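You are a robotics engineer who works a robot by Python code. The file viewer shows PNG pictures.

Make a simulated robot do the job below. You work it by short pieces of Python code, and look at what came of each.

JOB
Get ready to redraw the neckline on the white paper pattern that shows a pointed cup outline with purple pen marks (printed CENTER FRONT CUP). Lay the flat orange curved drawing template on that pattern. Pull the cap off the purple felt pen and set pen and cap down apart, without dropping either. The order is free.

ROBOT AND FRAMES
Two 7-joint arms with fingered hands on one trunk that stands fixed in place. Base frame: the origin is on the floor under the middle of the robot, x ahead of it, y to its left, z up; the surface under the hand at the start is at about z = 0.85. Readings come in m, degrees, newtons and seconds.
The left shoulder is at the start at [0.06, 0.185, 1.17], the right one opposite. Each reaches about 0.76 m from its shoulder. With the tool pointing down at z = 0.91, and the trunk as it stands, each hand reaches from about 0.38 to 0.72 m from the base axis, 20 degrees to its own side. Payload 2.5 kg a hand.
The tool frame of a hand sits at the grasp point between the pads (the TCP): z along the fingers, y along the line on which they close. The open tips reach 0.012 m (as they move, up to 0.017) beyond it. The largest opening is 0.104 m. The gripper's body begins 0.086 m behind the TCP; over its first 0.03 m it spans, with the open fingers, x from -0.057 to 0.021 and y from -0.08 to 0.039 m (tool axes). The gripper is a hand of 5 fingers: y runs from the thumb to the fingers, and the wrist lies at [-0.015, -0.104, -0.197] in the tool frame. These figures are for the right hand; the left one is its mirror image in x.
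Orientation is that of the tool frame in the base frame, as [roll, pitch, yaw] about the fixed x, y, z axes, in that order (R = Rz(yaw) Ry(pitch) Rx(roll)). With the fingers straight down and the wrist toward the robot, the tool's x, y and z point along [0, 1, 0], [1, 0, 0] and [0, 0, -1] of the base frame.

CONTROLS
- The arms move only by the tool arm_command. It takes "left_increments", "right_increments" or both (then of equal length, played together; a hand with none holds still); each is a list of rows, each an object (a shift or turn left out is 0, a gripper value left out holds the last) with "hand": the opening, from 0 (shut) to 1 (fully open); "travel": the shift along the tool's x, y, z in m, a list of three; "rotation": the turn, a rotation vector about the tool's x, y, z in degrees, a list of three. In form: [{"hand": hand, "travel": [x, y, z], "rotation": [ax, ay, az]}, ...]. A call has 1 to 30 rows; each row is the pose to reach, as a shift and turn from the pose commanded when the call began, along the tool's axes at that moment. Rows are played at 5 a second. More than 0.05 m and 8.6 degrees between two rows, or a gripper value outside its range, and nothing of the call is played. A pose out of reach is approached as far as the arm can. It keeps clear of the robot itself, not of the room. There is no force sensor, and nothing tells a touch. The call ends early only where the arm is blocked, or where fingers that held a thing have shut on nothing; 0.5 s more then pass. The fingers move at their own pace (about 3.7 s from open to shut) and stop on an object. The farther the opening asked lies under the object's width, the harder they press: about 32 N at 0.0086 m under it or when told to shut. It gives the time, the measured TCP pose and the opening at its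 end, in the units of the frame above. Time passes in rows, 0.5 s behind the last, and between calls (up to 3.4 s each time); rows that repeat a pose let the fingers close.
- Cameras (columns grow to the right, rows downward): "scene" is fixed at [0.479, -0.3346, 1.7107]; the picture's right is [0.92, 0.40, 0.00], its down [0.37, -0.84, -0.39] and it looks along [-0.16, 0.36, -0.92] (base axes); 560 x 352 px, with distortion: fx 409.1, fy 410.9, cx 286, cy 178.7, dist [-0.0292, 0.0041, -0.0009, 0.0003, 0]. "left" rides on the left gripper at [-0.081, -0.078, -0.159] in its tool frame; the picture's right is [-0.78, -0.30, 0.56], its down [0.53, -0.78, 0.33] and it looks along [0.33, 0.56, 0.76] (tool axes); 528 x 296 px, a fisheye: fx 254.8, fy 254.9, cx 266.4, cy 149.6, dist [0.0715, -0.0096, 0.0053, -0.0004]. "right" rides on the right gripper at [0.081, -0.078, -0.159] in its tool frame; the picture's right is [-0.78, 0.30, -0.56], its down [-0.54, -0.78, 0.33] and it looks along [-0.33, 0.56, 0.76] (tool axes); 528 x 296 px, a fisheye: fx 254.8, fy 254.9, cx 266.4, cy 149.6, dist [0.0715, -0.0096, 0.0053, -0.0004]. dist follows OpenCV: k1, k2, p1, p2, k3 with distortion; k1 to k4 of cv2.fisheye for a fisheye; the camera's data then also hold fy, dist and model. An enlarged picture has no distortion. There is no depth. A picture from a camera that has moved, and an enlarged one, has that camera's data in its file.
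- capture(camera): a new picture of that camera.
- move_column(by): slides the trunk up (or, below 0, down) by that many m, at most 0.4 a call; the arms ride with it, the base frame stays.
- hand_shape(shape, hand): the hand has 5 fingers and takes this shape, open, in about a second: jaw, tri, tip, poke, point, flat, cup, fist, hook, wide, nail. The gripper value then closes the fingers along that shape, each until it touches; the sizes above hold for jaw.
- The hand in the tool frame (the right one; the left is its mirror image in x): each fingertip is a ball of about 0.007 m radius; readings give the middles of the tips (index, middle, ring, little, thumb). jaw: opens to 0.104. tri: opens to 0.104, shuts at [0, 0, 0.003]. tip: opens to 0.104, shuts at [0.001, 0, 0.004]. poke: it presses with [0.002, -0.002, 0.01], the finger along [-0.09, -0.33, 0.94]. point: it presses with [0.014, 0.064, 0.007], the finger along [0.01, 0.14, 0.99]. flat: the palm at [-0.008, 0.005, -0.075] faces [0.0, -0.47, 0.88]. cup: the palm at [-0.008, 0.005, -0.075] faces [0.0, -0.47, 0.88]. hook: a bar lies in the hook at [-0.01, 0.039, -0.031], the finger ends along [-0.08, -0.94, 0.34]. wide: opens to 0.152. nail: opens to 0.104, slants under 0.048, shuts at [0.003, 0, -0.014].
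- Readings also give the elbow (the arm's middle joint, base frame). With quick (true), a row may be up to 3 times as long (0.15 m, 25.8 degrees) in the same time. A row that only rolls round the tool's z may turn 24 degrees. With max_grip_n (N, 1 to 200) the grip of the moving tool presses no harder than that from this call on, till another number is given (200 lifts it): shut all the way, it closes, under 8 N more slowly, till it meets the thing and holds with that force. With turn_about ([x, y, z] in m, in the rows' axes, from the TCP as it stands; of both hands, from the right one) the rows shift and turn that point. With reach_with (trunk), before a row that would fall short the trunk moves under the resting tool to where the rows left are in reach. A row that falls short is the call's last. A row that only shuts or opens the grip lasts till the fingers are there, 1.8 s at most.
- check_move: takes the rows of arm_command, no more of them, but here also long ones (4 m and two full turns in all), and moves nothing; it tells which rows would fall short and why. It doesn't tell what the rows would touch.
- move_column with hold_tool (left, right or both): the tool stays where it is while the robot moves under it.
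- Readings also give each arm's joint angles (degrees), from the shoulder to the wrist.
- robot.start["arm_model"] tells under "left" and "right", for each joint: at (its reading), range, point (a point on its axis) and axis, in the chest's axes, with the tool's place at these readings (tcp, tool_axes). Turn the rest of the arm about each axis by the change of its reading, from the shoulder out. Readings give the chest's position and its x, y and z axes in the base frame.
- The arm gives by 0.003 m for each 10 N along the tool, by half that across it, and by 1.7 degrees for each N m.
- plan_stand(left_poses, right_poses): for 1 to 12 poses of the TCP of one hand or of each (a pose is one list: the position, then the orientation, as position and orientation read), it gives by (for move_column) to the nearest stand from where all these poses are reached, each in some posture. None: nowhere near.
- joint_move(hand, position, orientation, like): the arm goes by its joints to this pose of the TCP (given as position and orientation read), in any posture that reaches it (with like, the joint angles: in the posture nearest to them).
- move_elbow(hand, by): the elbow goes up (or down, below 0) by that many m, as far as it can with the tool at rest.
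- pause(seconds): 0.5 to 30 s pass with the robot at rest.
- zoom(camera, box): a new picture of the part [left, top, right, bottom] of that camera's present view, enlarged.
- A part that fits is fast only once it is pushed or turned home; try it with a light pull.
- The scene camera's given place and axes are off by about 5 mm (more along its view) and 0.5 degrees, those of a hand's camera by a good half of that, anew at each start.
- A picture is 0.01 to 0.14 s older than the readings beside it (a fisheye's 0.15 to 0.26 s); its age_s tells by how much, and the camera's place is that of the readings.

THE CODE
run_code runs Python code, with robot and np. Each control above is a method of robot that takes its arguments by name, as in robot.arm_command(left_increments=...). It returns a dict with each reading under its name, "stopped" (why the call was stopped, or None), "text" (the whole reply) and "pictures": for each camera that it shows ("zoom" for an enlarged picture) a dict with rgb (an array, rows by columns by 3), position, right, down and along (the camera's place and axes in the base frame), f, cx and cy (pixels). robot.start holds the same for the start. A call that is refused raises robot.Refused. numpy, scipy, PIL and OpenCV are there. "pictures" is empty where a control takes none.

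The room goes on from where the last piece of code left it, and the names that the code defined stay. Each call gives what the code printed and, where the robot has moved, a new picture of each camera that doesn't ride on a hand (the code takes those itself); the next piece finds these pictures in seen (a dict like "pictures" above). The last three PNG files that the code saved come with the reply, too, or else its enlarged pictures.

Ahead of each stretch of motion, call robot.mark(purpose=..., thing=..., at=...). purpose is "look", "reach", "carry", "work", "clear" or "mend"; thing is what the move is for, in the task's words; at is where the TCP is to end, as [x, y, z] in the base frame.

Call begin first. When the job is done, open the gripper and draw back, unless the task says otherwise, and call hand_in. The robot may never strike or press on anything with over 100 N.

Request:
begin()

```text
The code runs in /workdir/runs/start0.
time_s: 0.0
left_position: [0.5156, 0.1282, 1.0968]
left_orientation: [180.0, 0.0, 90.0]
left_grip_width: 0.1036
left_shape: jaw
left_fingertips: [[-0.0064, 0.0584, 0.003], [0.0112, 0.0603, 0.0038], [0.0288, 0.0599, 0.0], [0.0437, 0.0563, -0.0195], [0.0003, -0.0591, 0.0017]]
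left_joint angles: [74.0, 27.4, -39.2, 98.8, 44.9, -109.9, 41.7]
left_elbow: [0.3026, 0.2966, 1.1172]
right_position: [0.4453, -0.2752, 1.1133]
right_orientation: [-180.0, -0.1, 90.0]
right_grip_width: 0.1038
right_shape: jaw
right_fingertips: [[0.0061, 0.0585, 0.0032], [-0.0115, 0.0592, 0.0043], [-0.0283, 0.0597, 0.0006], [-0.0421, 0.0574, -0.0192], [-0.0002, -0.0595, 0.0025]]
right_joint angles: [66.6, 59.2, -26.2, 111.5, 67.3, -105.6, 33.0]
right_elbow: [0.2021, -0.4144, 1.1283]
trunk travel left (down, up): [-0.565, 0.375]
chest position: [-0.0001, -0.0009, 1.1691]
chest axes: [[1.0, -0.0002, 0.0], [0.0002, 1.0, 0.0], [0.0, 0.0, 1.0]]
at 0 s; pictures: scene
```

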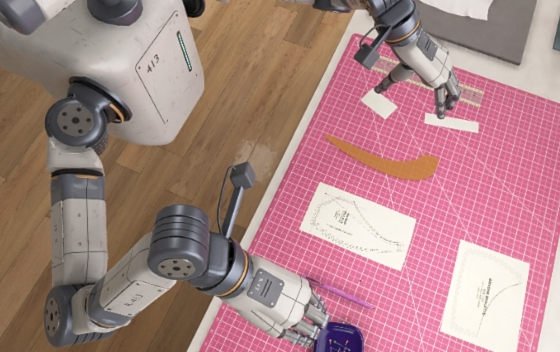

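```python
from PIL import Image
import json
print(robot.start.keys())
print(robot.start['arm_model'])
def sv(p,name,k=1):
    im=Image.fromarray(np.asarray(p['rgb']).astype('uint8'))
    if k!=1: im=im.resize((im.width*k,im.height*k),Image.LANCZOS)
    im.save(name)
sc=robot.capture(camera='scene')['pictures']['scene']
print({k:v for k,v in sc.items() if k!='rgb'})
sv(sc,'a.png',2)
L=robot.capture(camera='left')['pictures']['left'];R=robot.capture(camera='right')['pictures']['right']
sv(L,'b.png',2);sv(R,'c.png',2)
print({k:v for k,v in R.items() if k!='rgb'})
```

```text
dict_keys(['stopped', 'text', 'time_s', 'left_position', 'left_orientation', 'left_grip_width', 'left_shape', 'left_fingertips', 'left_joint angles', 'left_elbow', 'right_position', 'right_orientation', 'right_grip_width', 'right_shape', 'right_fingertips', 'right_joint angles', 'right_elbow', 'trunk travel left (down, up)', 'chest position', 'chest axes', 'pictures', 'arm_model'])
{'left': {'at': [73.96, 27.36, -39.17, 98.83, 44.95, -109.92, 41.66], 'range': [[-66.0, 170.0], [-23.0, 147.0], [-147.0, 147.0], [2.0, 144.0], [-164.0, 164.0], [-115.0, 115.0], [-172.0, 172.0]], 'point': [[0.06, 0.1262, 0.0], [0.06, 0.185, 0.0], [0.1291, 0.2222, -0.0199], [0.3003, 0.2979, -0.053], [0.3484, 0.2532, 0.002], [0.4114, 0.1428, 0.1248], [0.4444, 0.1428, 0.0809]], 'axis': [[0.0, -1.0, 0.0], [0.2763, 0.0, 0.9611], [-0.8535, -0.4596, 0.2454], [0.1679, -0.6885, -0.7055], [-0.3563, 0.6249, -0.6946], [-0.5305, -0.7473, -0.4002], [-0.6017, -0.0006, 0.7987]], 'slides': [False, False, False, False, False, False, False], 'tcp': [0.5158, 0.1279, -0.0724], 'tool_axes': [[-0.0005, 1.0, 0.0003], [1.0, 0.0005, -0.0002], [-0.0002, 0.0003, -1.0]]}, 'right': {'at': [66.57, 59.22, -26.17, 111.5, 67.29, -105.58, 33.0], 'range': [[-66.0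, 170.0], [-23.0, 147.0], [-147.0, 147.0], [2.0, 144.0], [-164.0, 164.0], [-115.0, 115.0], [-172.0, 172.0]], 'point': [[0.06, -0.1262, 0.0], [0.06, -0.185, 0.0], [0.098, -0.2546, -0.0165], [0.2009, -0.4125, -0.0415], [0.255, -0.3831, 0.018], [0.3404, -0.2903, 0.1418], [0.3735, -0.2903, 0.0979]], 'axis': [[0.0, -1.0, 0.0], [-0.3976, 0.0, -0.9176], [0.4695, -0.8592, -0.2035], [-0.5322, -0.4593, 0.7112], [0.4834, 0.5249, 0.7006], [0.4357, -0.8384, 0.3275], [0.6016, 0.0006, -0.7988]], 'slides': [False, False, False, False, False, False, False], 'tcp': [0.4448, -0.2752, -0.0554], 'tool_axes': [[-0.0007, 1.0, 0.0002], [1.0, 0.0007, -0.0002], [-0.0002, 0.0002, -1.0]]}}
{'position': array([ 0.479 , -0.3346,  1.7107]), 'right': array([0.9167, 0.3996, 0.    ]), 'down': array([ 0.3683, -0.8447, -0.3883]), 'along': array([-0.1552,  0.3559, -0.9215]), 'f': 409.1, 'cx': 286.0, 'cy': 178.7, 'fy': 410.9, 'dist': array([-0.0292,  0.0041, -0.0009,  0.0003,  0.    ]), 'model': 'radial', 'age_s': 0.037}
{'position': array([ 0.3659, -0.1935,  1.2728]), 'right': array([ 0.2971, -0.777 ,  0.555 ]), 'down': array([-0.7771, -0.5345, -0.3324]), 'along': array([ 0.5548, -0.3325, -0.7626]), 'f': 254.8, 'cx': 266.4, 'cy': 149.6, 'fy': 254.9, 'dist': array([ 0.0715, -0.0096,  0.0053, -0.0004]), 'model': 'fisheye', 'age_s': 0.207}
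at 0 s; pictures: a.png, b.png, c.png
```

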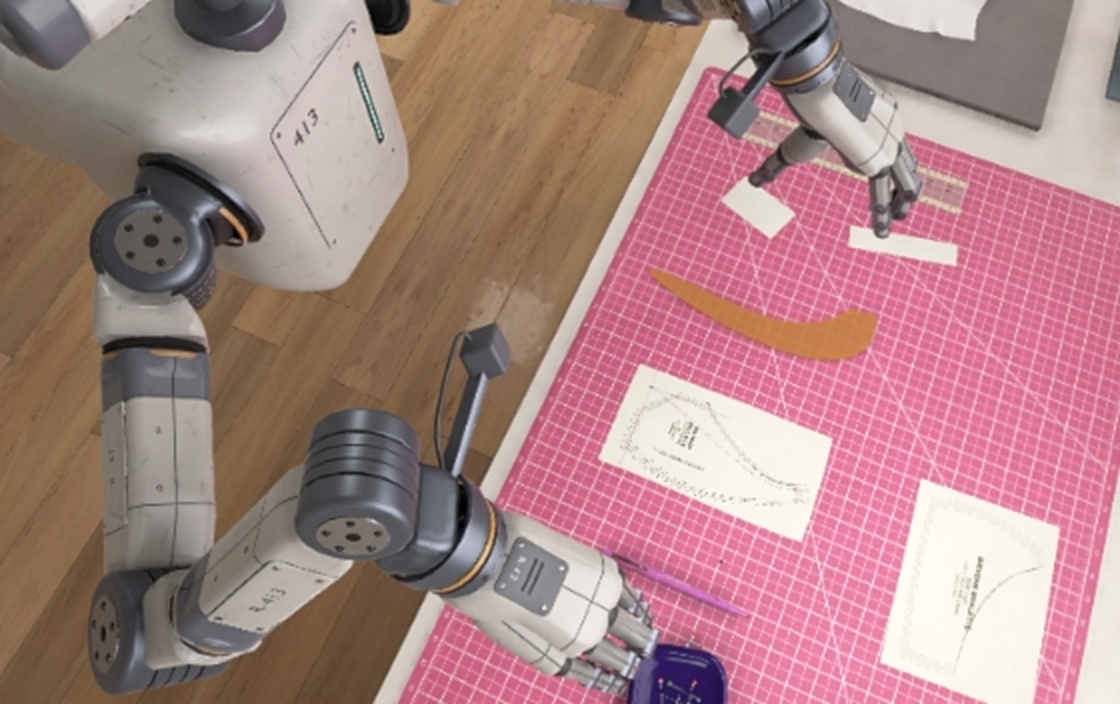

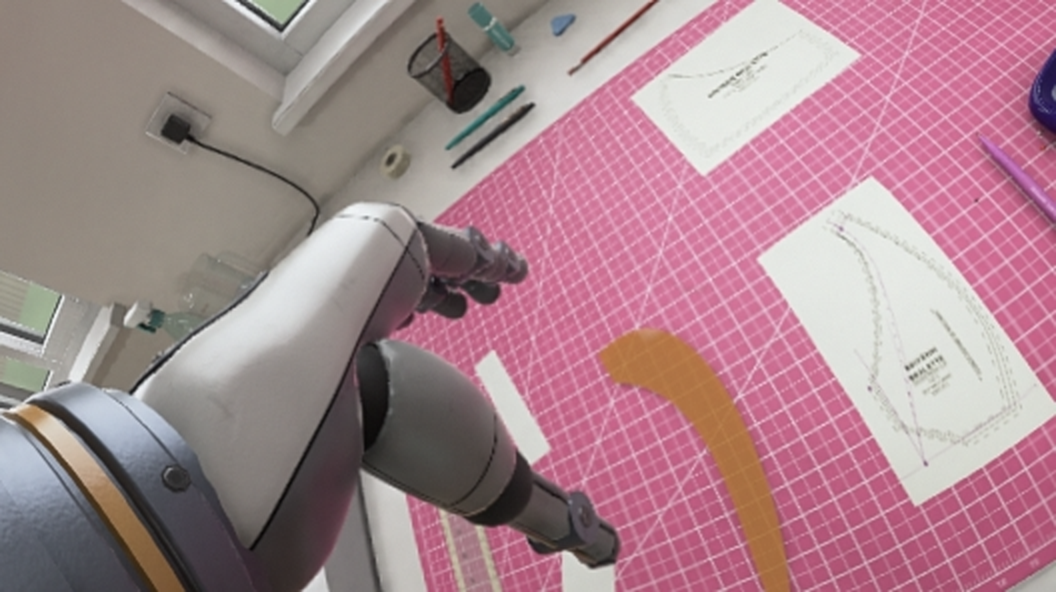

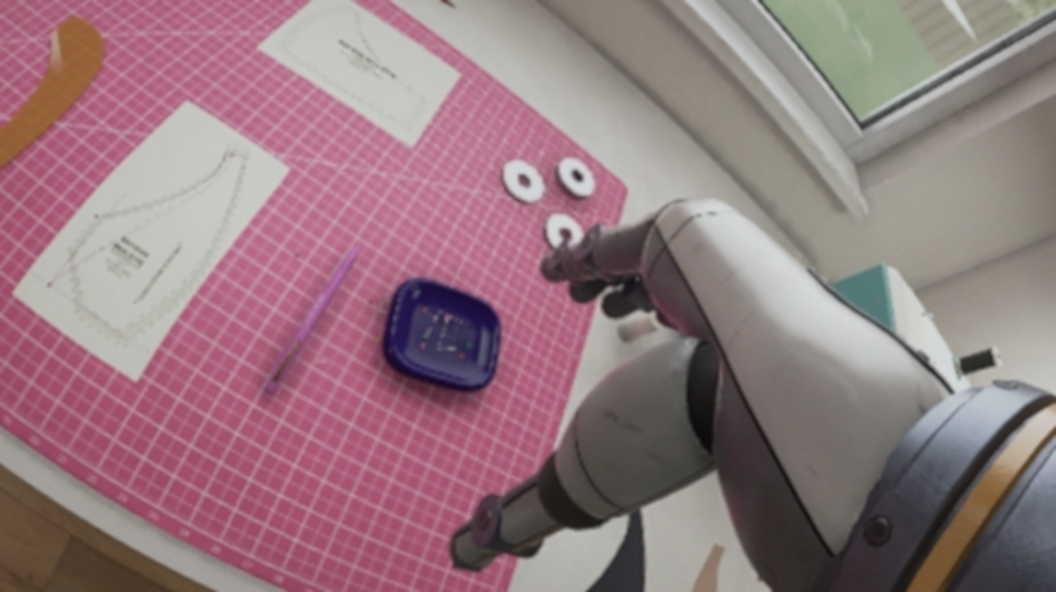

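```python
def zoom(cam,box,name=None):
    r=robot.zoom(camera=cam,box=box)['pictures']['zoom']
    if name: sv(r,name)
    return r
z1=zoom('scene',[295,255,385,325],'a.png')
z2=zoom('scene',[315,115,450,200],'b.png')
z3=zoom('scene',[295,175,425,275],'c.png')
print({k:v for k,v in z1.items() if k!='rgb'},z1['rgb'].shape)
```

```text
{'position': array([ 0.479 , -0.3346,  1.7107]), 'right': array([0.9167, 0.3996, 0.    ]), 'down': array([ 0.3683, -0.8447, -0.3883]), 'along': array([-0.1552,  0.3559, -0.9215]), 'f': 2032.1, 'cx': 10.2, 'cy': -378.1, 'age_s': 0.037} (350, 560, 3)
at 0 s; pictures: a.png, b.png, c.png
```

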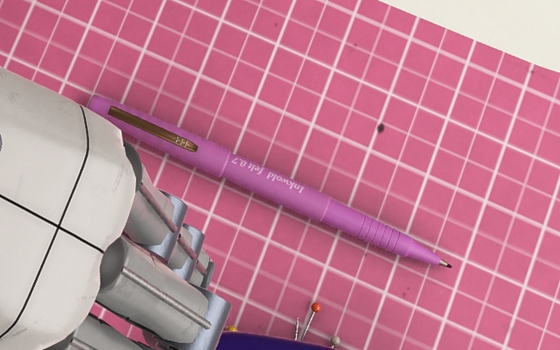

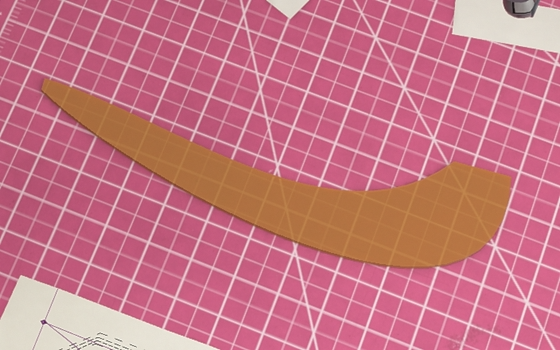

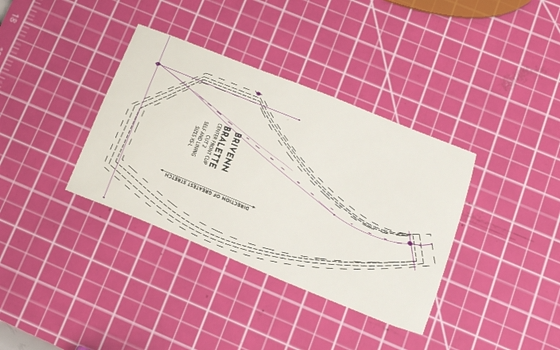

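```python
import cv2
from scipy.spatial.transform import Rotation as Rot
def proj(p,P):
    P=np.asarray(P,float); d=P-np.array(p['position'])
    X=d@np.array(p['right']);Y=d@np.array(p['down']);Z=d@np.array(p['along'])
    fx=p['f'];fy=p.get('fy',fx);m=p.get('model')
    if m=='fisheye':
        r=np.hypot(X,Y);th=np.arctan2(r,Z);k=p['dist']
        td=th*(1+k[0]*th**2+k[1]*th**4+k[2]*th**6+k[3]*th**8)
        x=td*X/np.maximum(r,1e-12);y=td*Y/np.maximum(r,1e-12)
    else:
        x=X/Z;y=Y/Z
        if m=='radial':
            k1,k2,p1,p2,k3=p['dist'];r2=x*x+y*y;f=1+k1*r2+k2*r2**2+k3*r2**3
            x,y=x*f+2*p1*x*y+p2*(r2+2*x*x),y*f+p1*(r2+2*y*y)+2*p2*x*y
    return np.stack([fx*x+p['cx'],fy*y+p['cy']],-1)
def ray(p,u,v):
    fx=p['f'];fy=p.get('fy',fx);m=p.get('model')
    K=np.array([[fx,0,p['cx']],[0,fy,p['cy']],[0,0,1]]);q=np.array([[[u,v]]],float)
    if m=='fisheye': x,y=cv2.fisheye.undistortPoints(q,K,np.array(p['dist']))[0,0]
    elif m=='radial': x,y=cv2.undistortPoints(q,K,np.array(p['dist']))[0,0]
    else: x,y=(u-p['cx'])/fx,(v-p['cy'])/fy
    d=x*np.array(p['right'])+y*np.array(p['down'])+np.array(p['along'])
    return np.array(p['position']),d/np.linalg.norm(d)
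def hit(p,u,v,z):
    o,d=ray(p,u,v);return o+d*(z-o[2])/d[2]
def tri(*obs):
    A=np.zeros((3,3));b=np.zeros(3);rs=[ray(*o) for o in obs]
    for o,d in rs:
        M=np.eye(3)-np.outer(d,d);A+=M;b+=M@o
    P=np.linalg.solve(A,b)
    return P,[float(np.linalg.norm(np.cross(P-o,d))) for o,d in rs]
def ortho(p,x0,x1,y0,y1,z,res=0.0005,grid=0.05):
    xs=np.arange(x0,x1,res);ys=np.arange(y1,y0,-res)
    X,Y=np.meshgrid(xs,ys);uv=proj(p,np.stack([X,Y,np.full_like(X,z)],-1)).astype('float32')
    im=cv2.remap(np.asarray(p['rgb']).astype('uint8'),uv[...,0],uv[...,1],cv2.INTER_CUBIC)
    if grid:
        for x in np.arange(np.ceil(x0/grid)*grid,x1,grid):
            c=int(round((x-x0)/res));cv2.line(im,(c,0),(c,im.shape[0]),(0,200,255),1);cv2.putText(im,'%.2f'%x,(c+2,12),0,0.4,(0,0,0),1)
        for y in np.arange(np.ceil(y0/grid)*grid,y1,grid):
            c=int(round((y1-y)/res));cv2.line(im,(0,c),(im.shape[1],c),(0,200,255),1);cv2.putText(im,'%.2f'%y,(2,c-2),0,0.4,(0,0,0),1)
    return im
for p,n in((sc,'a'),(L,'b'),(R,'c')):
    Image.fromarray(ortho(p,0.3,0.85,-0.4,0.25,0.85,0.0007)).save(n+'.png')
print(tri((sc,320,182.5),(L,459,253),(R,8,147)))
print(tri((sc,415.5,219.5),(L,379,129.5),(R,93.5,50.5)))
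print(tri((sc,401,270),(L,435.5,88.5),(R,144,85)))
```

```text
(array([0.4067498 , 0.01212004, 0.86515425]), [0.003601571787273921, 0.0012417144184511415, 0.002574876256804505])
(array([0.6302996 , 0.01841657, 0.8611086 ]), [0.0014589356465338624, 0.0011585884592861847, 0.00229789760676844])
(array([ 0.63345002, -0.09964309,  0.86106882]), [0.0022238503031729124, 0.0025361109845140244, 0.0038748850837397805])
at 0 s; pictures: a.png, b.png, c.png
```

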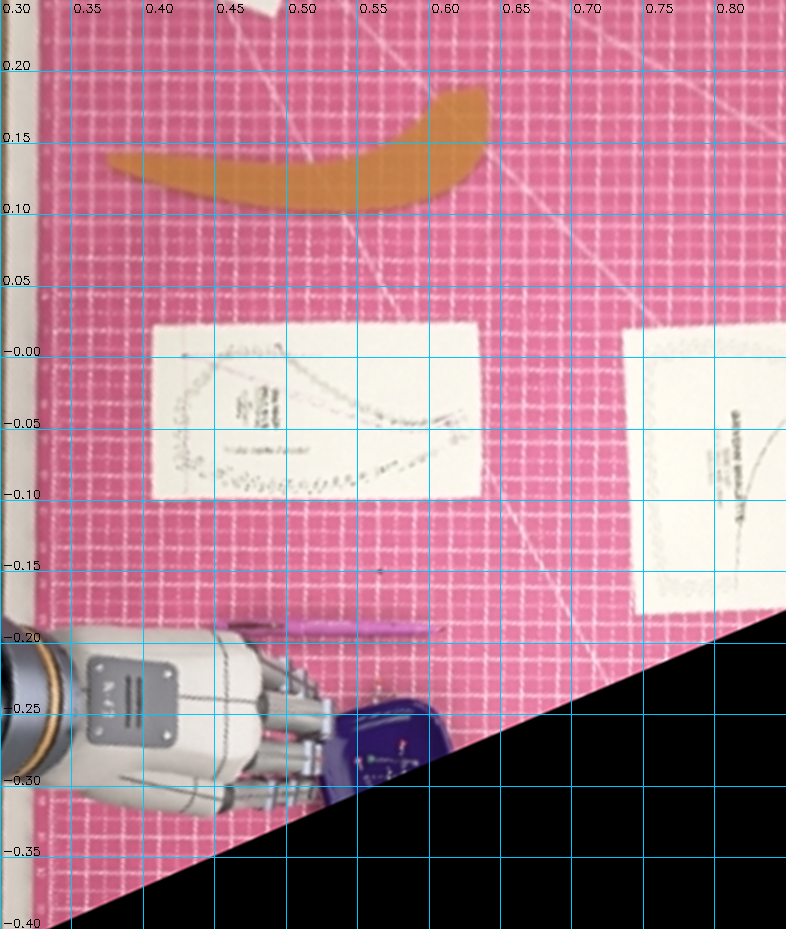

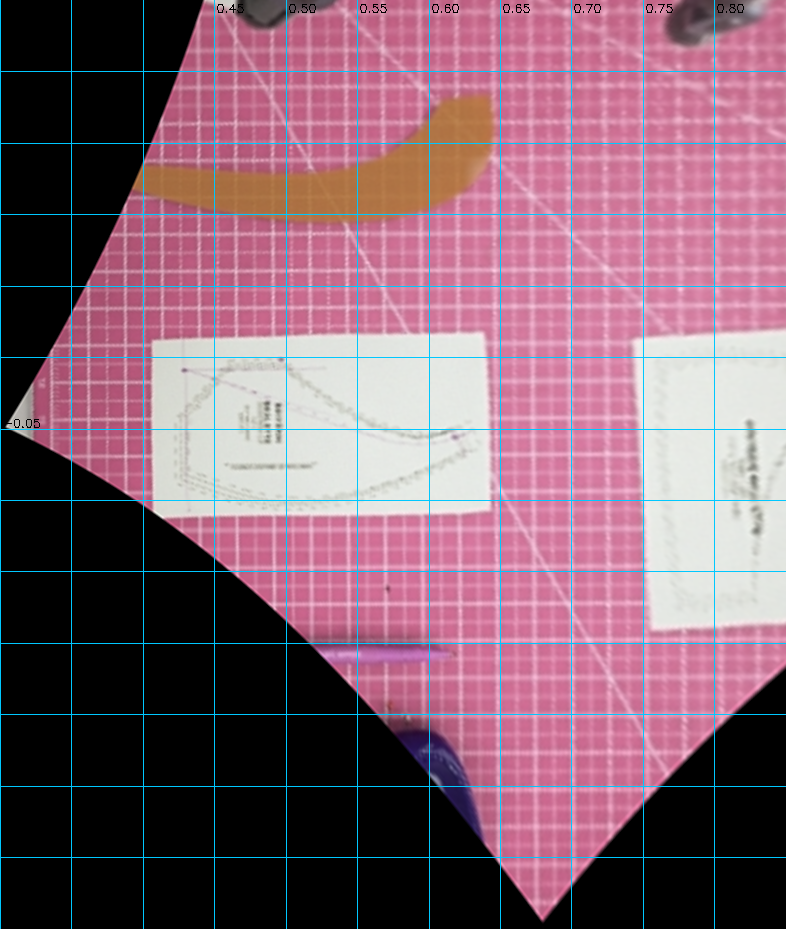

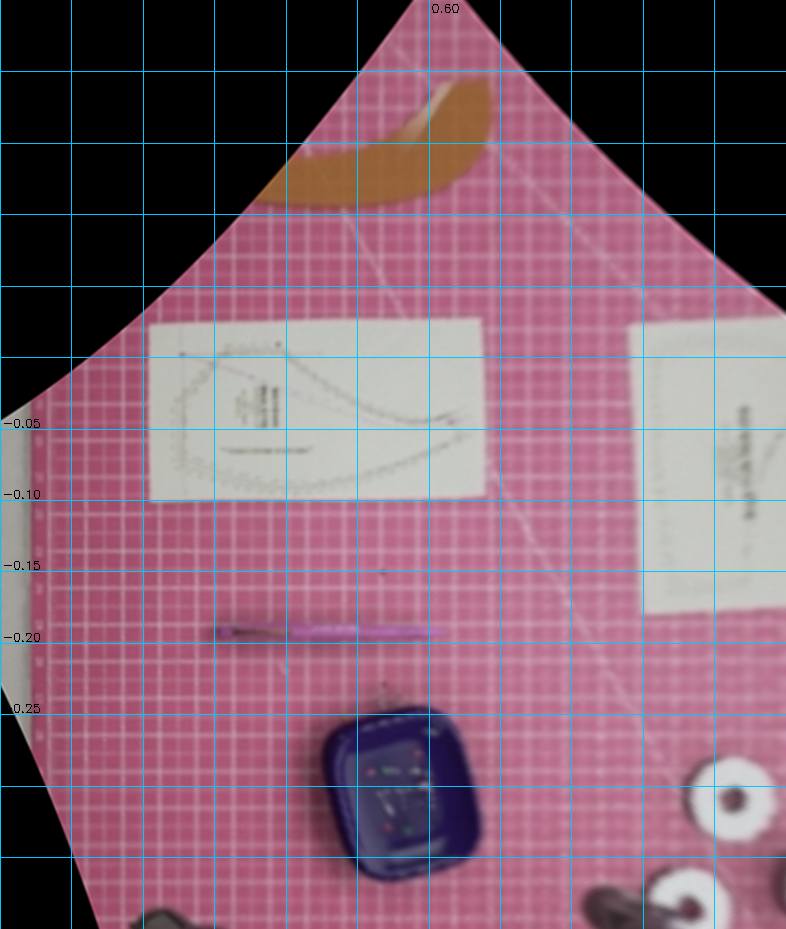

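```python
def mosaic(tiles,x0,x1,y0,y1,z,res):
    xs=np.arange(x0,x1,res);ys=np.arange(y1,y0,-res)
    X,Y=np.meshgrid(xs,ys);P=np.stack([X,Y,np.full_like(X,z)],-1)
    out=np.zeros(X.shape+(3,),'uint8');best=np.zeros(X.shape)
    for p in tiles:
        uv=proj(p,P).astype('float32');h,w=p['rgb'].shape[:2]
        m=np.minimum(np.minimum(uv[...,0],w-1-uv[...,0]),np.minimum(uv[...,1],h-1-uv[...,1]))
        m=np.where((P-p['position'])@p['along']>0,m,-1)
        im=cv2.remap(np.asarray(p['rgb']).astype('uint8'),uv[...,0],uv[...,1],cv2.INTER_CUBIC)
        k=m>best;out[k]=im[k];best[k]=m[k]
    return out
Ts=[zoom('scene',[u,v,u+140,v+88]) for u in (250,370) for v in (110,185,260)]
Tl=[zoom('left',[u,v,u+132,v+74]) for u in (285,395) for v in (40,100,160,220)]
Tr=[zoom('right',[u,v,u+132,v+74]) for u in (0,110) for v in (0,60,120,170)]
for T,n in((Ts,'a'),(Tl,'b'),(Tr,'c')):
    Image.fromarray(mosaic(T,0.3,0.8,-0.3,0.22,0.861,0.0005)).save(n+'.png')
print({k:v for k,v in Tl[0].items() if k!='rgb'});print({k:v for k,v in L.items() if k!='rgb'})
```

```text
{'position': array([0.4377, 0.0464, 1.2582]), 'right': array([-0.2937, -0.7776, -0.5559]), 'down': array([-0.7783,  0.5321, -0.3335]), 'along': array([ 0.5551,  0.3346, -0.7615]), 'f': 855.1, 'cx': -62.8, 'cy': 538.9, 'age_s': 0.174}
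{'position': array([0.4377, 0.0464, 1.2582]), 'right': array([-0.2937, -0.7776, -0.5559]), 'down': array([-0.7783,  0.5321, -0.3335]), 'along': array([ 0.5551,  0.3346, -0.7615]), 'f': 254.8, 'cx': 266.4, 'cy': 149.6, 'fy': 254.9, 'dist': array([ 0.0715, -0.0096,  0.0053, -0.0004]), 'model': 'fisheye', 'age_s': 0.174}
at 0 s; pictures: a.png, b.png, c.png
```

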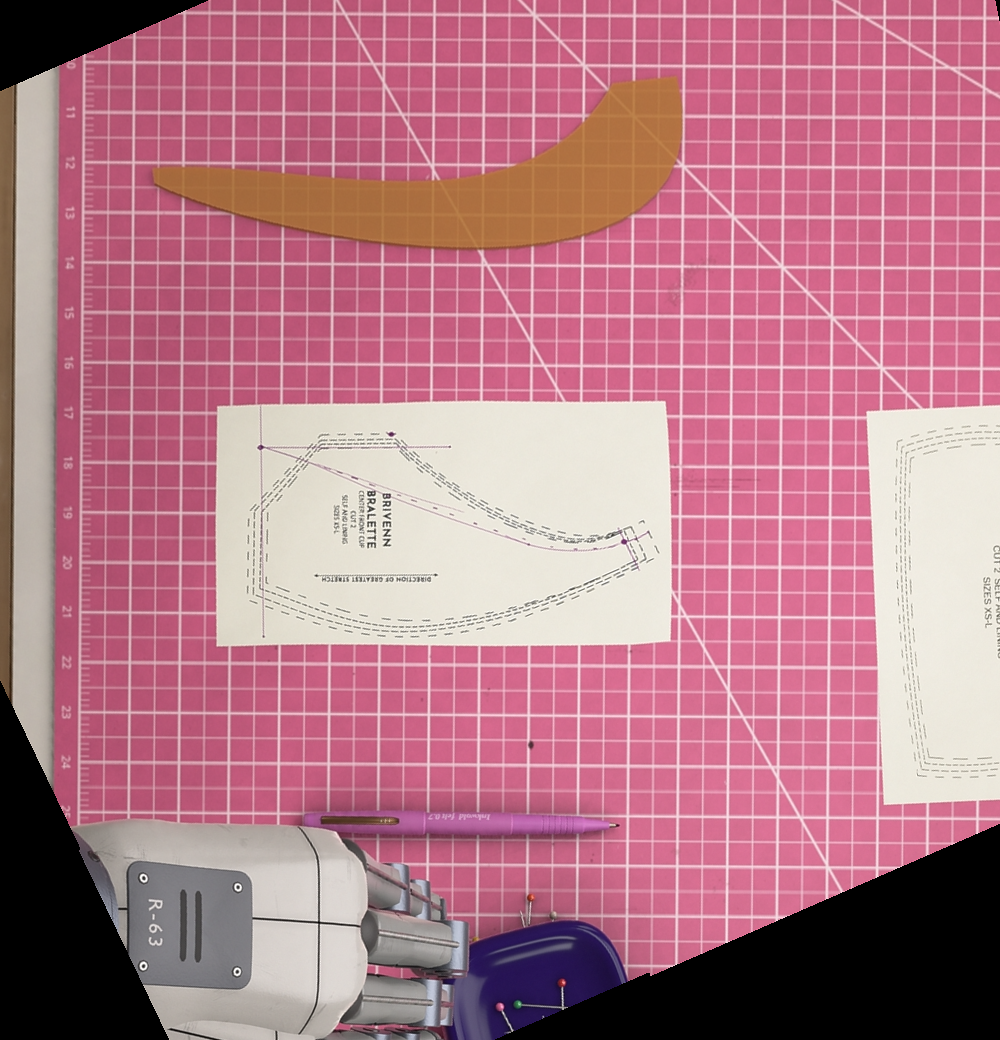

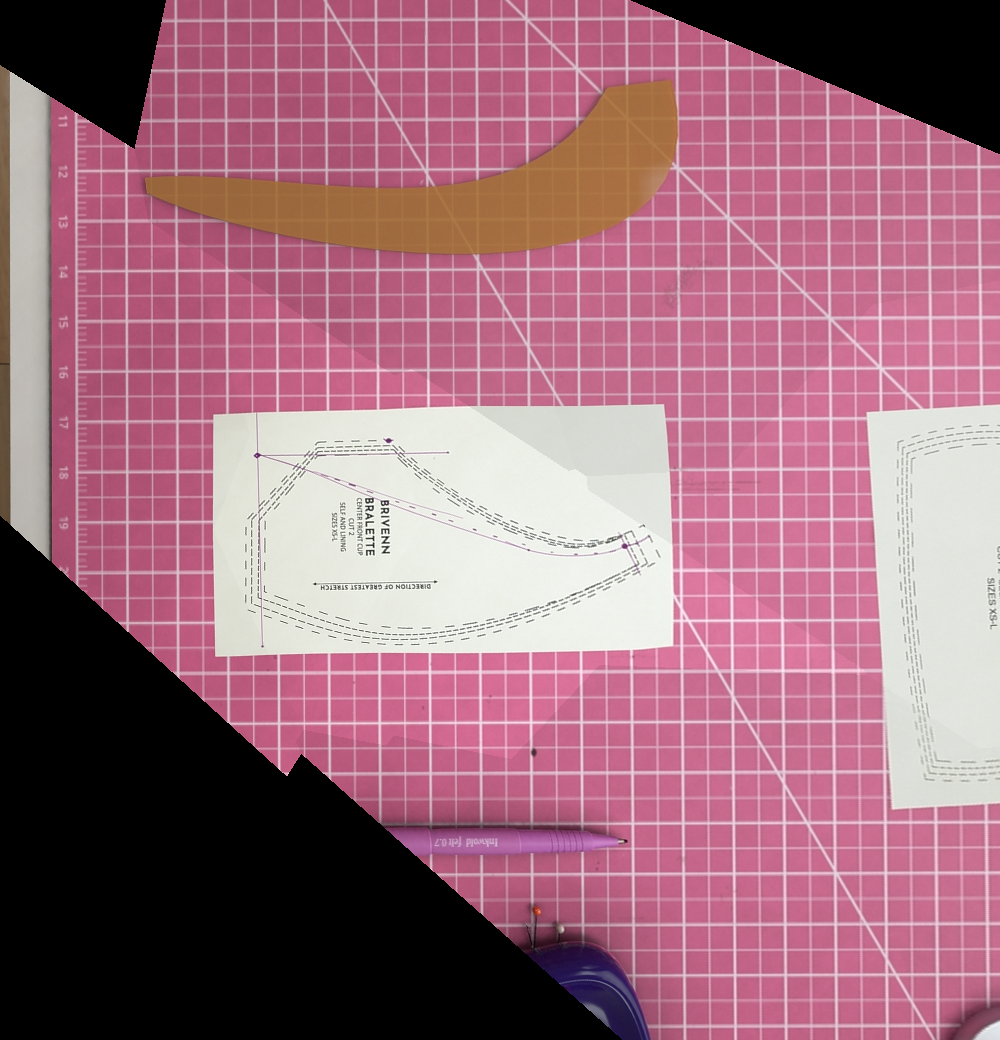

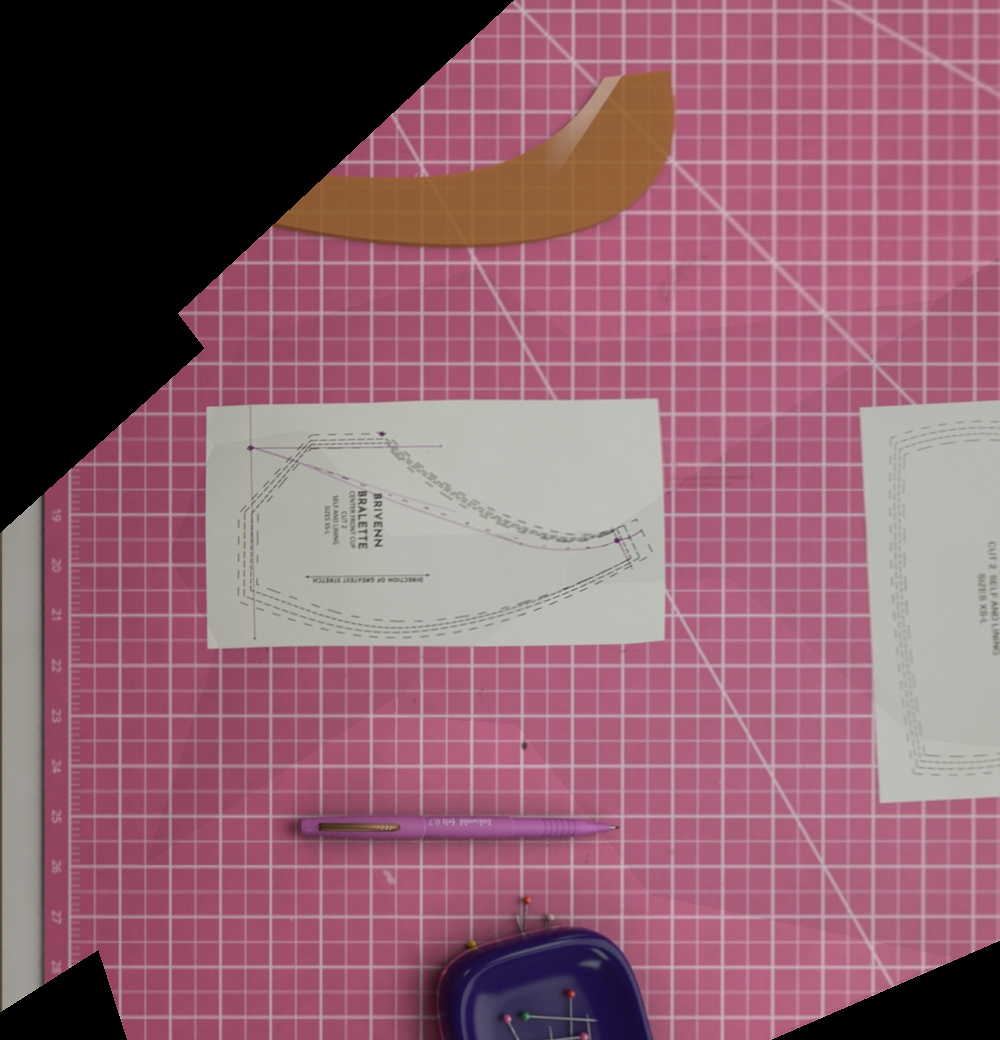

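```python
from scipy.optimize import least_squares
from scipy import ndimage as ndi
def crosses(T,x0,x1,y0,y1,z,res=0.0004):
    im=mosaic(T,x0,x1,y0,y1,z,res).astype(float)
    g=im[...,1]; pink=((im[...,0]-im[...,1])>45)&((im[...,2]-im[...,1])>12)&((im[...,0]-im[...,2])>30)
    s=0.0006/res;n=int(0.008/res)|1
    gx=-ndi.gaussian_filter(g,s,order=(0,2));gy=-ndi.gaussian_filter(g,s,order=(2,0))
    V=ndi.uniform_filter1d(gx,n,axis=0);H=ndi.uniform_filter1d(gy,n,axis=1)
    S=np.minimum(V,H);pk=(S==ndi.maximum_filter(S,n))&(S>1.2*(res/0.0004)**2)
    frac=ndi.uniform_filter(pink.astype(float),int(0.012/res));ok=ndi.minimum_filter((im.sum(-1)>150).astype(int),int(0.012/res))>0
    out=[]
    for r,c in zip(*np.nonzero(pk&(frac>0.6)&ok)):
        if r<n or c<n or r>=g.shape[0]-n or c>=g.shape[1]-n: continue
        c=c-2+np.argmax(V[r,c-2:c+3]);r=r-2+np.argmax(H[r-2:r+3,c])
        a,b,d=V[r,c-1:c+2];dc=0.5*(a-d)/(a-2*b+d);a,b,d=H[r-1:r+2,c];dr=0.5*(a-d)/(a-2*b+d)
        if abs(dc)<1 and abs(dr)<1: out.append([x0+(c+dc)*res,y1-(r+dr)*res,z])
    return np.array(out)
C={n:crosses(T,0.345,0.8,-0.3,0.22,0.861) for T,n in((Ts,'s'),(Tl,'l'),(Tr,'r'))}
cams={'s':sc,'l':L,'r':R}
dot={'s':(531,745),'l':(534,752.5),'r':(524.5,746)}
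IDX={}
for n in C:
    d=np.array([0.3+dot[n][0]*0.0005,0.22-dot[n][1]*0.0005]);P=C[n][:,:2]
    o=P[np.argmin(np.linalg.norm(P-(d+[0,0.003]),axis=1))];print(n,len(P),o-d)
    Hm=np.array([[1/0.01255,0,-o[0]/0.01255],[0,1/0.01255,-o[1]/0.01255],[0,0,1]])
    for rad in(0.05,0.1,0.2,0.3,0.6):
        q=cv2.perspectiveTransform(P[None],Hm)[0];k=(np.linalg.norm(P-o,axis=1)<rad)&(np.abs(q-q.round()).max(1)<0.15)
        Hm,_=cv2.findHomography(P[k],q[k].round(),0)
    q=cv2.perspectiveTransform(P[None],Hm)[0];k=np.abs(q-q.round()).max(1)<0.08
    IDX[n]=(C[n][k],q[k].round());print(k.sum(),(q-q.round())[k].std(0)*12.5)
def res(x,fixp=None):
    ox,oy,z,a,px,py=x[:6];out=[]
    if fixp: out.append(np.array([px-fixp,py-fixp])*1e7)
    for i,n in enumerate('slr'):
        dt=x[6+6*i:9+6*i];dr=x[9+6*i:12+6*i];P,q=IDX[n];c=np.array(cams[n]['position'])
        d=Rot.from_rotvec(dr).apply(P-c);o=c+dt;W=o+d*((z-o[2])/d[:,2:3])
        G=np.stack([ox+q[:,0]*px*np.cos(a)-q[:,1]*py*np.sin(a),oy+q[:,0]*px*np.sin(a)+q[:,1]*py*np.cos(a)],1)
        out.append(((W[:,:2]-G)/0.0006).ravel())
        k=1 if n=='s' else 0.55
        B=np.array([cams[n][t] for t in('right','down','along')])
        out.append(B@dt/(k*np.array([0.003,0.003,0.005])));out.append(dr/np.radians(0.3*k))
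    return np.concatenate(out)
x0=np.zeros(24);x0[:6]=[0.565,-0.15,0.86,0,0.0126,0.0126]
np.set_printoptions(precision=4,suppress=True,linewidth=150)
for fp in(None,0.0127):
    s=least_squares(res,x0,args=(fp,),x_scale=0.001);cov=np.linalg.inv(s.jac.T@s.jac)
    print(fp,s.cost,s.x[:4],s.x[4:6]*2000,np.sqrt(np.diag(cov))[:6]*1000);print(s.x[6:].reshape(3,6)*[1000,1000,1000,57.3,57.3,57.3])
    if fp is None: BA=s.x
    else: BA2=s.x
```

```text
s 878 [-0.00165722  0.00266147]
863 [0.03284031 0.1085137 ]
l 822 [-0.00174462  0.00269202]
808 [0.05297102 0.11297414]
r 878 [-0.001704    0.00273668]
868 [0.0417323  0.11185202]
None 58.03334489773779 [ 0.561  -0.1509  0.8639  0.0005] [24.9344 24.9341] [1.8772 1.2178 3.7539 1.8486 0.0911 0.091 ]
[[ 0.2439  1.3398  2.6613 -0.1816  0.1082  0.4801]
 [-1.854  -1.7233  0.1931  0.4229  0.0552 -0.2262]
 [ 1.4593  0.659  -0.1159 -0.1433 -0.0352  0.0351]]
0.0127 61.31779163632941 [ 0.5645 -0.1518  0.8551  0.0005] [25.4 25.4] [1.2673 1.1613 1.4763 1.8464 0.0001 0.0001]
[[ 2.2055 -2.9868  9.6972 -0.1823  0.1067  0.4752]
 [-0.6507  0.9879 -1.2662  0.4245  0.055  -0.2305]
 [ 1.373  -1.0445 -1.3032 -0.1437 -0.0341  0.0305]]
at 0 s; pictures: none, as the robot has not moved
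```

```python
def corr_world(p,v):
    q=dict(p);r=Rot.from_rotvec(v[3:]);q['position']=np.array(p['position'])+v[:3]
    for k in('right','down','along'): q[k]=r.apply(p[k])
    return q
zt=BA[2]
TT={n:[corr_world(p,BA[6+6*i:12+6*i]) for p in T] for i,(n,T) in enumerate((('s',Ts),('l',Tl),('r',Tr)))}
def omask(im):
    im=im.astype(int);m=((im[...,1]-im[...,2])>15)&((im[...,0]-im[...,1])>25)
    m=ndi.binary_opening(m,iterations=2);lab,n=ndi.label(m);m=lab==(1+np.argmax(ndi.sum(m,lab,range(1,n+1))))
    return ndi.binary_fill_holes(m)
for n in 'slr':
    im=mosaic(TT[n],0.35,0.66,0.08,0.2,zt,0.00025);m=omask(im);r,c=np.nonzero(m)
    print(n,'centroid',0.35+c.mean()*0.00025,0.2-r.mean()*0.00025,'area',m.sum()*0.00025**2)
    for x in(0.5,0.52,0.53,0.54,0.55,0.56):
        rr=np.nonzero(m[:,int((x-0.35)/0.00025)])[0];print('  ',x,round(0.2-rr.min()*0.00025,4),round(0.2-rr.max()*0.00025,4),len(rr)*0.25)
zoom('scene',[330,0,500,125],'a.png');zoom('scene',[140,155,370,352],'b.png');zoom('right',[115,115,205,205],'c.png')
```

```text
s centroid 0.5323659904291772 0.1252901771061718 area 0.009521125
   0.5 0.1273 0.0953 32.25
   0.52 0.1285 0.0943 34.5
   0.53 0.13 0.0943 36.0
   0.54 0.1322 0.0943 38.25
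   0.55 0.1352 0.095 40.5
   0.56 0.139 0.096 43.25
l centroid 0.5330811639557752 0.12490320024716951 area 0.0094065
   0.5 0.1265 0.0953 31.5
   0.52 0.1278 0.094 34.0
   0.53 0.129 0.094 35.25
   0.54 0.1312 0.0943 37.25
   0.55 0.134 0.0948 39.5
   0.56 0.1383 0.0958 42.75
r centroid 0.5559388342254408 0.12605084815806045 area 0.00794
   0.5 0.1278 0.0955 32.5
   0.52 0.129 0.0945 34.75
   0.53 0.1302 0.0943 36.25
   0.54 0.1322 0.0945 38.0
   0.55 0.1352 0.095 40.5
   0.56 0.1393 0.096 43.5
at 0 s; pictures: a.png, b.png, c.png
```

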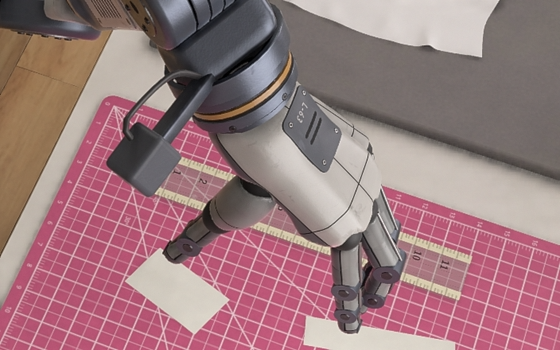

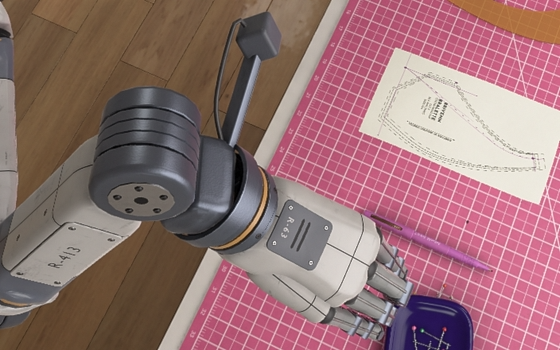

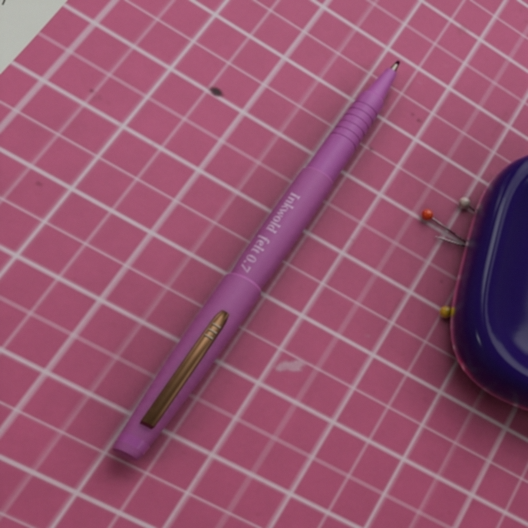

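```python
from scipy.spatial.transform import Slerp
def E(r,p,y): return Rot.from_euler('xyz',[r,p,y],degrees=True)
def DOWN(yaw): return E(180,0,yaw)
last=robot.start
CMD={h:(np.array(last[h+'_position']),E(*last[h+'_orientation'])) for h in('left','right')}
def rows_of(h,poses,grip=None):
    p0,R0=CMD[h];out=[]
    for i,(p,Rr) in enumerate(poses):
        d={'travel':[float(v) for v in R0.inv().apply(np.array(p)-p0)],'rotation':[float(v) for v in (R0.inv()*Rr).as_rotvec(degrees=True)]}
        g=grip[i] if isinstance(grip,(list,np.ndarray)) else grip
        if g is not None: d['hand']=float(np.clip(g/0.104,0,1))
        out.append(d)
    return out
def path(h,p1,R1,n=None,via=None,vmax=0.035,wmax=8.0,start=None):
    p0,R0=start or CMD[h];ctrl=np.array([p0]+list(via or [])+[p1],float);sl=Slerp([0,1],Rot.concatenate([R0,R1]))
    def bez(t):
        c=ctrl
        while len(c)>1: c=c[:-1]*(1-t)+c[1:]*t
        return c[0]
    for m in ([n] if n else range(2,31)):
        u=np.arange(m+1)/m;t=np.clip(0.4*u+0.6*(3*u**2-2*u**3),0,1);P=np.array([bez(a) for a in t])
        if np.linalg.norm(np.diff(P,axis=0),axis=1).max()<=vmax and np.diff(t).max()*np.degrees((R0.inv()*R1).magnitude())<=wmax: break
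    return [(P[i],sl(t[i])) for i in range(1,len(t))]
def show(r,hs=('left','right')):
    print('t',r['time_s'],'stopped',r['stopped'])
    for h in hs:
        print(h,r[h+'_position'],r[h+'_orientation'],'w',r[h+'_grip_width'],'err mm',(np.array(r[h+'_position'])-CMD[h][0])*1000);print('  tips',r[h+'_fingertips']);print('  q',r[h+'_joint angles'],'elbow',r[h+'_elbow'])
def go(left=None,right=None,lg=None,rg=None,**kw):
    global last
    a={}
    if left: a['left_increments']=rows_of('left',left,lg)
    if right: a['right_increments']=rows_of('right',right,rg)
    r=robot.arm_command(**a,**kw);last=r
    for h,ps in(('left',left),('right',right)):
        if ps: CMD[h]=(np.array(ps[-1][0],float),ps[-1][1])
    if r['stopped']: print(r['text'])
    show(r,[h for h,ps in(('left',left),('right',right)) if ps]);return r
def chk(left=None,right=None):
    a={}
    if left: a['left_increments']=rows_of('left',left)
    if right: a['right_increments']=rows_of('right',right)
    print(robot.check_move(**a)['text'])
chk(left=[([0.5345,0.112,0.92],DOWN(6)),([0.5345,0.112,0.85],DOWN(6)),([0.5345,0.112,0.9],DOWN(6)),([0.54,-0.04,0.9],DOWN(-5)),([0.54,-0.04,0.85],DOWN(-5))])
chk(right=[([0.55,-0.195,0.92],DOWN(180)),([0.55,-0.195,0.85],DOWN(180)),([0.55,-0.195,0.9],DOWN(180)),([0.48,-0.15,0.93],DOWN(90))])
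```

```text
every row is in reach
left fingertips at the last pose, as now bent (base frame): [[0.529, -0.097, 0.847], [0.546, -0.1, 0.846], [0.563, -0.102, 0.85], [0.578, -0.101, 0.869], [0.545, 0.019, 0.848]]
every row is in reach
right fingertips at the last pose, as now bent (base frame): [[0.537, -0.144, 0.928], [0.538, -0.161, 0.927], [0.538, -0.178, 0.931], [0.536, -0.193, 0.95], [0.42, -0.15, 0.929]]
at 0 s; pictures: scene
```

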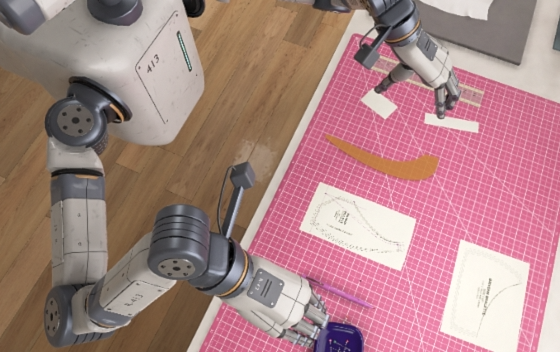

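```python
robot.mark(purpose='reach',thing='orange curved drawing template',at=[0.5345,0.112,0.865])
r=robot.hand_shape(shape='nail',hand='left');show(r,['left'])
ps=path('left',[0.5345,0.112,0.905],DOWN(6));print(len(ps))
r=go(left=ps,lg=0.046)
L1=robot.capture(camera='left')['pictures']['left'];sv(L1,'a.png',2);rL1=r
zoom('scene',[330,90,470,200],'b.png')
```

```text
t 0.9 stopped None
left [0.5155, 0.1284, 1.0968] [180.0, 0.0, 90.1] w 0.1031 err mm [-0.1  0.2  0. ]
  tips [[-0.0011, 0.0579, 0.0033], [0.0094, -0.0045, -0.0426], [0.025, -0.0072, -0.0526], [0.0367, -0.0096, -0.0559], [0.0003, -0.0591, 0.0017]]
  q [74.0, 27.4, -39.2, 98.9, 44.9, -109.9, 41.7] elbow [0.3026, 0.2966, 1.1172]
14
t 4.1 stopped None
left [0.534, 0.1122, 0.9054] [179.7, 0.2, 6.1] w 0.0454 err mm [-0.5  0.2  0.4]
  tips [[-0.001, 0.0294, -0.0139], [0.0085, -0.0041, -0.047], [0.0248, -0.0067, -0.0559], [0.0359, -0.0082, -0.0619], [-0.001, -0.0304, -0.015]]
  q [60.9, 23.6, -41.0, 57.6, 81.3, -86.1, -63.8] elbow [0.2877, 0.2809, 1.0619]
at 4 s; pictures: scene, a.png, b.png
```

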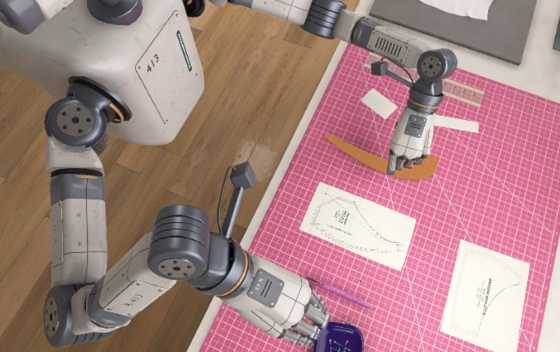

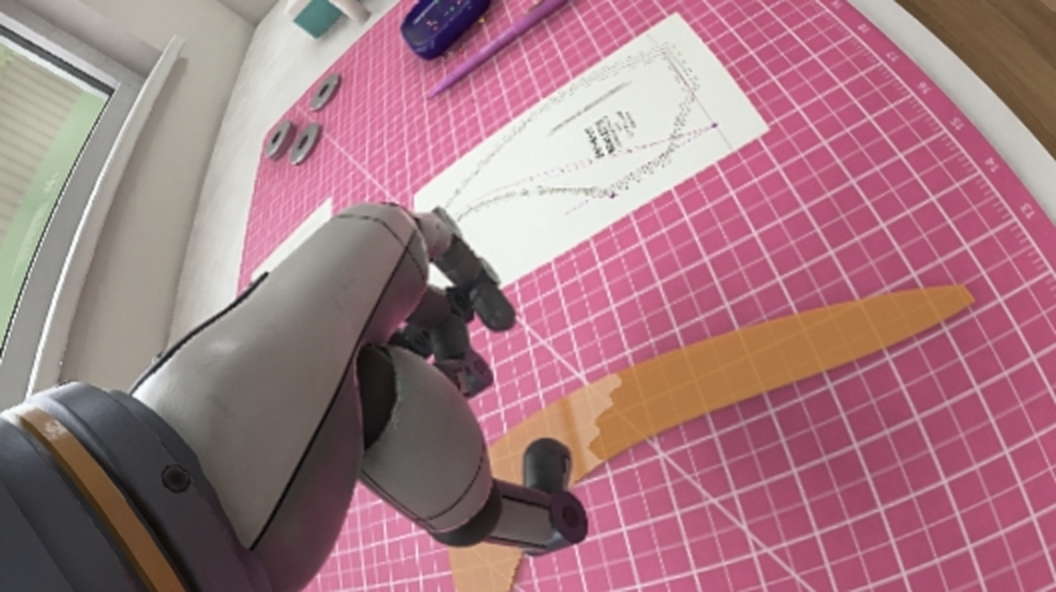

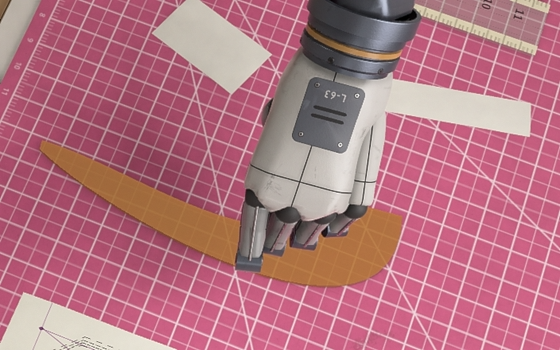

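```python
def tiles(cam,us,vs,w=132,h=74): return [zoom(cam,[u,v,u+w,v+h]) for u in us for v in vs]
def gridxy(x,q):
    ox,oy,z,a,px,py=x[:6]
    return np.stack([ox+q[:,0]*px*np.cos(a)-q[:,1]*py*np.sin(a),oy+q[:,0]*px*np.sin(a)+q[:,1]*py*np.cos(a)],1)
def index_view(T,box,x,centre):
    P=crosses(T,*box,x[2]);q=(P[:,:2]-x[:2])/x[4]
    k=np.linalg.norm(P[:,:2]-centre,axis=1)<0.06;print('n',len(P),'offset mm',np.median((q-q.round())[k],0)*12.5)
    k&=np.abs(q-q.round()-np.median((q-q.round())[k],0)).max(1)<0.15
    for rad in(0.1,0.2,0.5,0.5):
        Hm,_=cv2.findHomography(P[k,:2],q[k].round(),0);q=cv2.perspectiveTransform(P[None,:,:2],Hm)[0]
        k=(np.linalg.norm(P[:,:2]-centre,axis=1)<rad)&(np.abs(q-q.round()).max(1)<0.07)
    print(k.sum());return P[k],q[k].round()
Tl1=tiles('left',(265,385),(20,85,150,215))
VIEWS=[(n,cams[n],*IDX[n]) for n in 'slr']
VIEWS.append(('l',L1,*index_view(Tl1,(0.345,0.62,-0.12,0.2),BA,[0.47,0.07])))
def basis(p): return np.array([p[t] for t in('right','down','along')])
def vcorr(x,j):
    n,p=VIEWS[j][:2];i='slr'.index(n);B=basis(p);e=x[24+6*j:30+6*j]
    return np.r_[B.T@x[6+6*i:9+6*i]+e[:3],B.T@x[9+6*i:12+6*i]+e[3:]]
def res2(x):
    out=[]
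    for j,(n,p,P,q) in enumerate(VIEWS):
        v=vcorr(x,j);c=np.array(p['position']);d=Rot.from_rotvec(v[3:]).apply(P-c);o=c+v[:3];W=o+d*((x[2]-o[2])/d[:,2:3])
        out.append(((W[:,:2]-gridxy(x,q))/0.0006).ravel());e=x[24+6*j:30+6*j];out+= [e[:3]/0.0004,e[3:]/np.radians(0.07)]
    for i in range(3):
        k=1 if i==0 else 0.55
        out+=[x[6+6*i:9+6*i]/(k*np.array([0.003,0.003,0.006])),x[9+6*i:12+6*i]/np.radians(0.4*k)]
    return np.concatenate(out)
def solve():
    global X
    x0=np.zeros(24+6*len(VIEWS));x0[:6]=BA[:6]
    s=least_squares(res2,x0,x_scale=0.001);cov=np.linalg.inv(s.jac.T@s.jac);X=s.x
    print(s.cost,X[:4],X[4:6]*2000,np.sqrt(np.diag(cov))[:6]*1000);print(X[6:].reshape(-1,6)*[1000,1000,1000,57.3,57.3,57.3])
solve()
```

```text
n 234 offset mm [-0.3963 -5.3896]
231
122.14938285040199 [ 0.5584 -0.1572  0.8603 -0.0007] [25.2465 25.2447] [0.7289 0.7437 1.7806 2.277  0.0319 0.0317]
[[ -5.9892   0.7644 -10.9162  -0.1288  -0.3155  -0.3004]
 [  4.3904   1.004   -7.4754  -0.1734  -0.2725   0.1309]
 [  4.0528   5.2275  -1.139   -0.0324   0.1327  -0.0391]
 [ -0.0851  -0.0713   0.0394  -0.0057   0.0033   0.0122]
 [  0.3813  -0.1459  -1.3387   0.0951   0.0214  -0.3775]
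 [ -0.1773  -0.3437   0.0428  -0.0136  -0.0033  -0.0033]
 [ -0.119    0.5609   1.2564  -0.0243   0.0609   0.3861]]
at 4 s; pictures: 046_zoom.png, 047_zoom.png, 048_zoom.png
```

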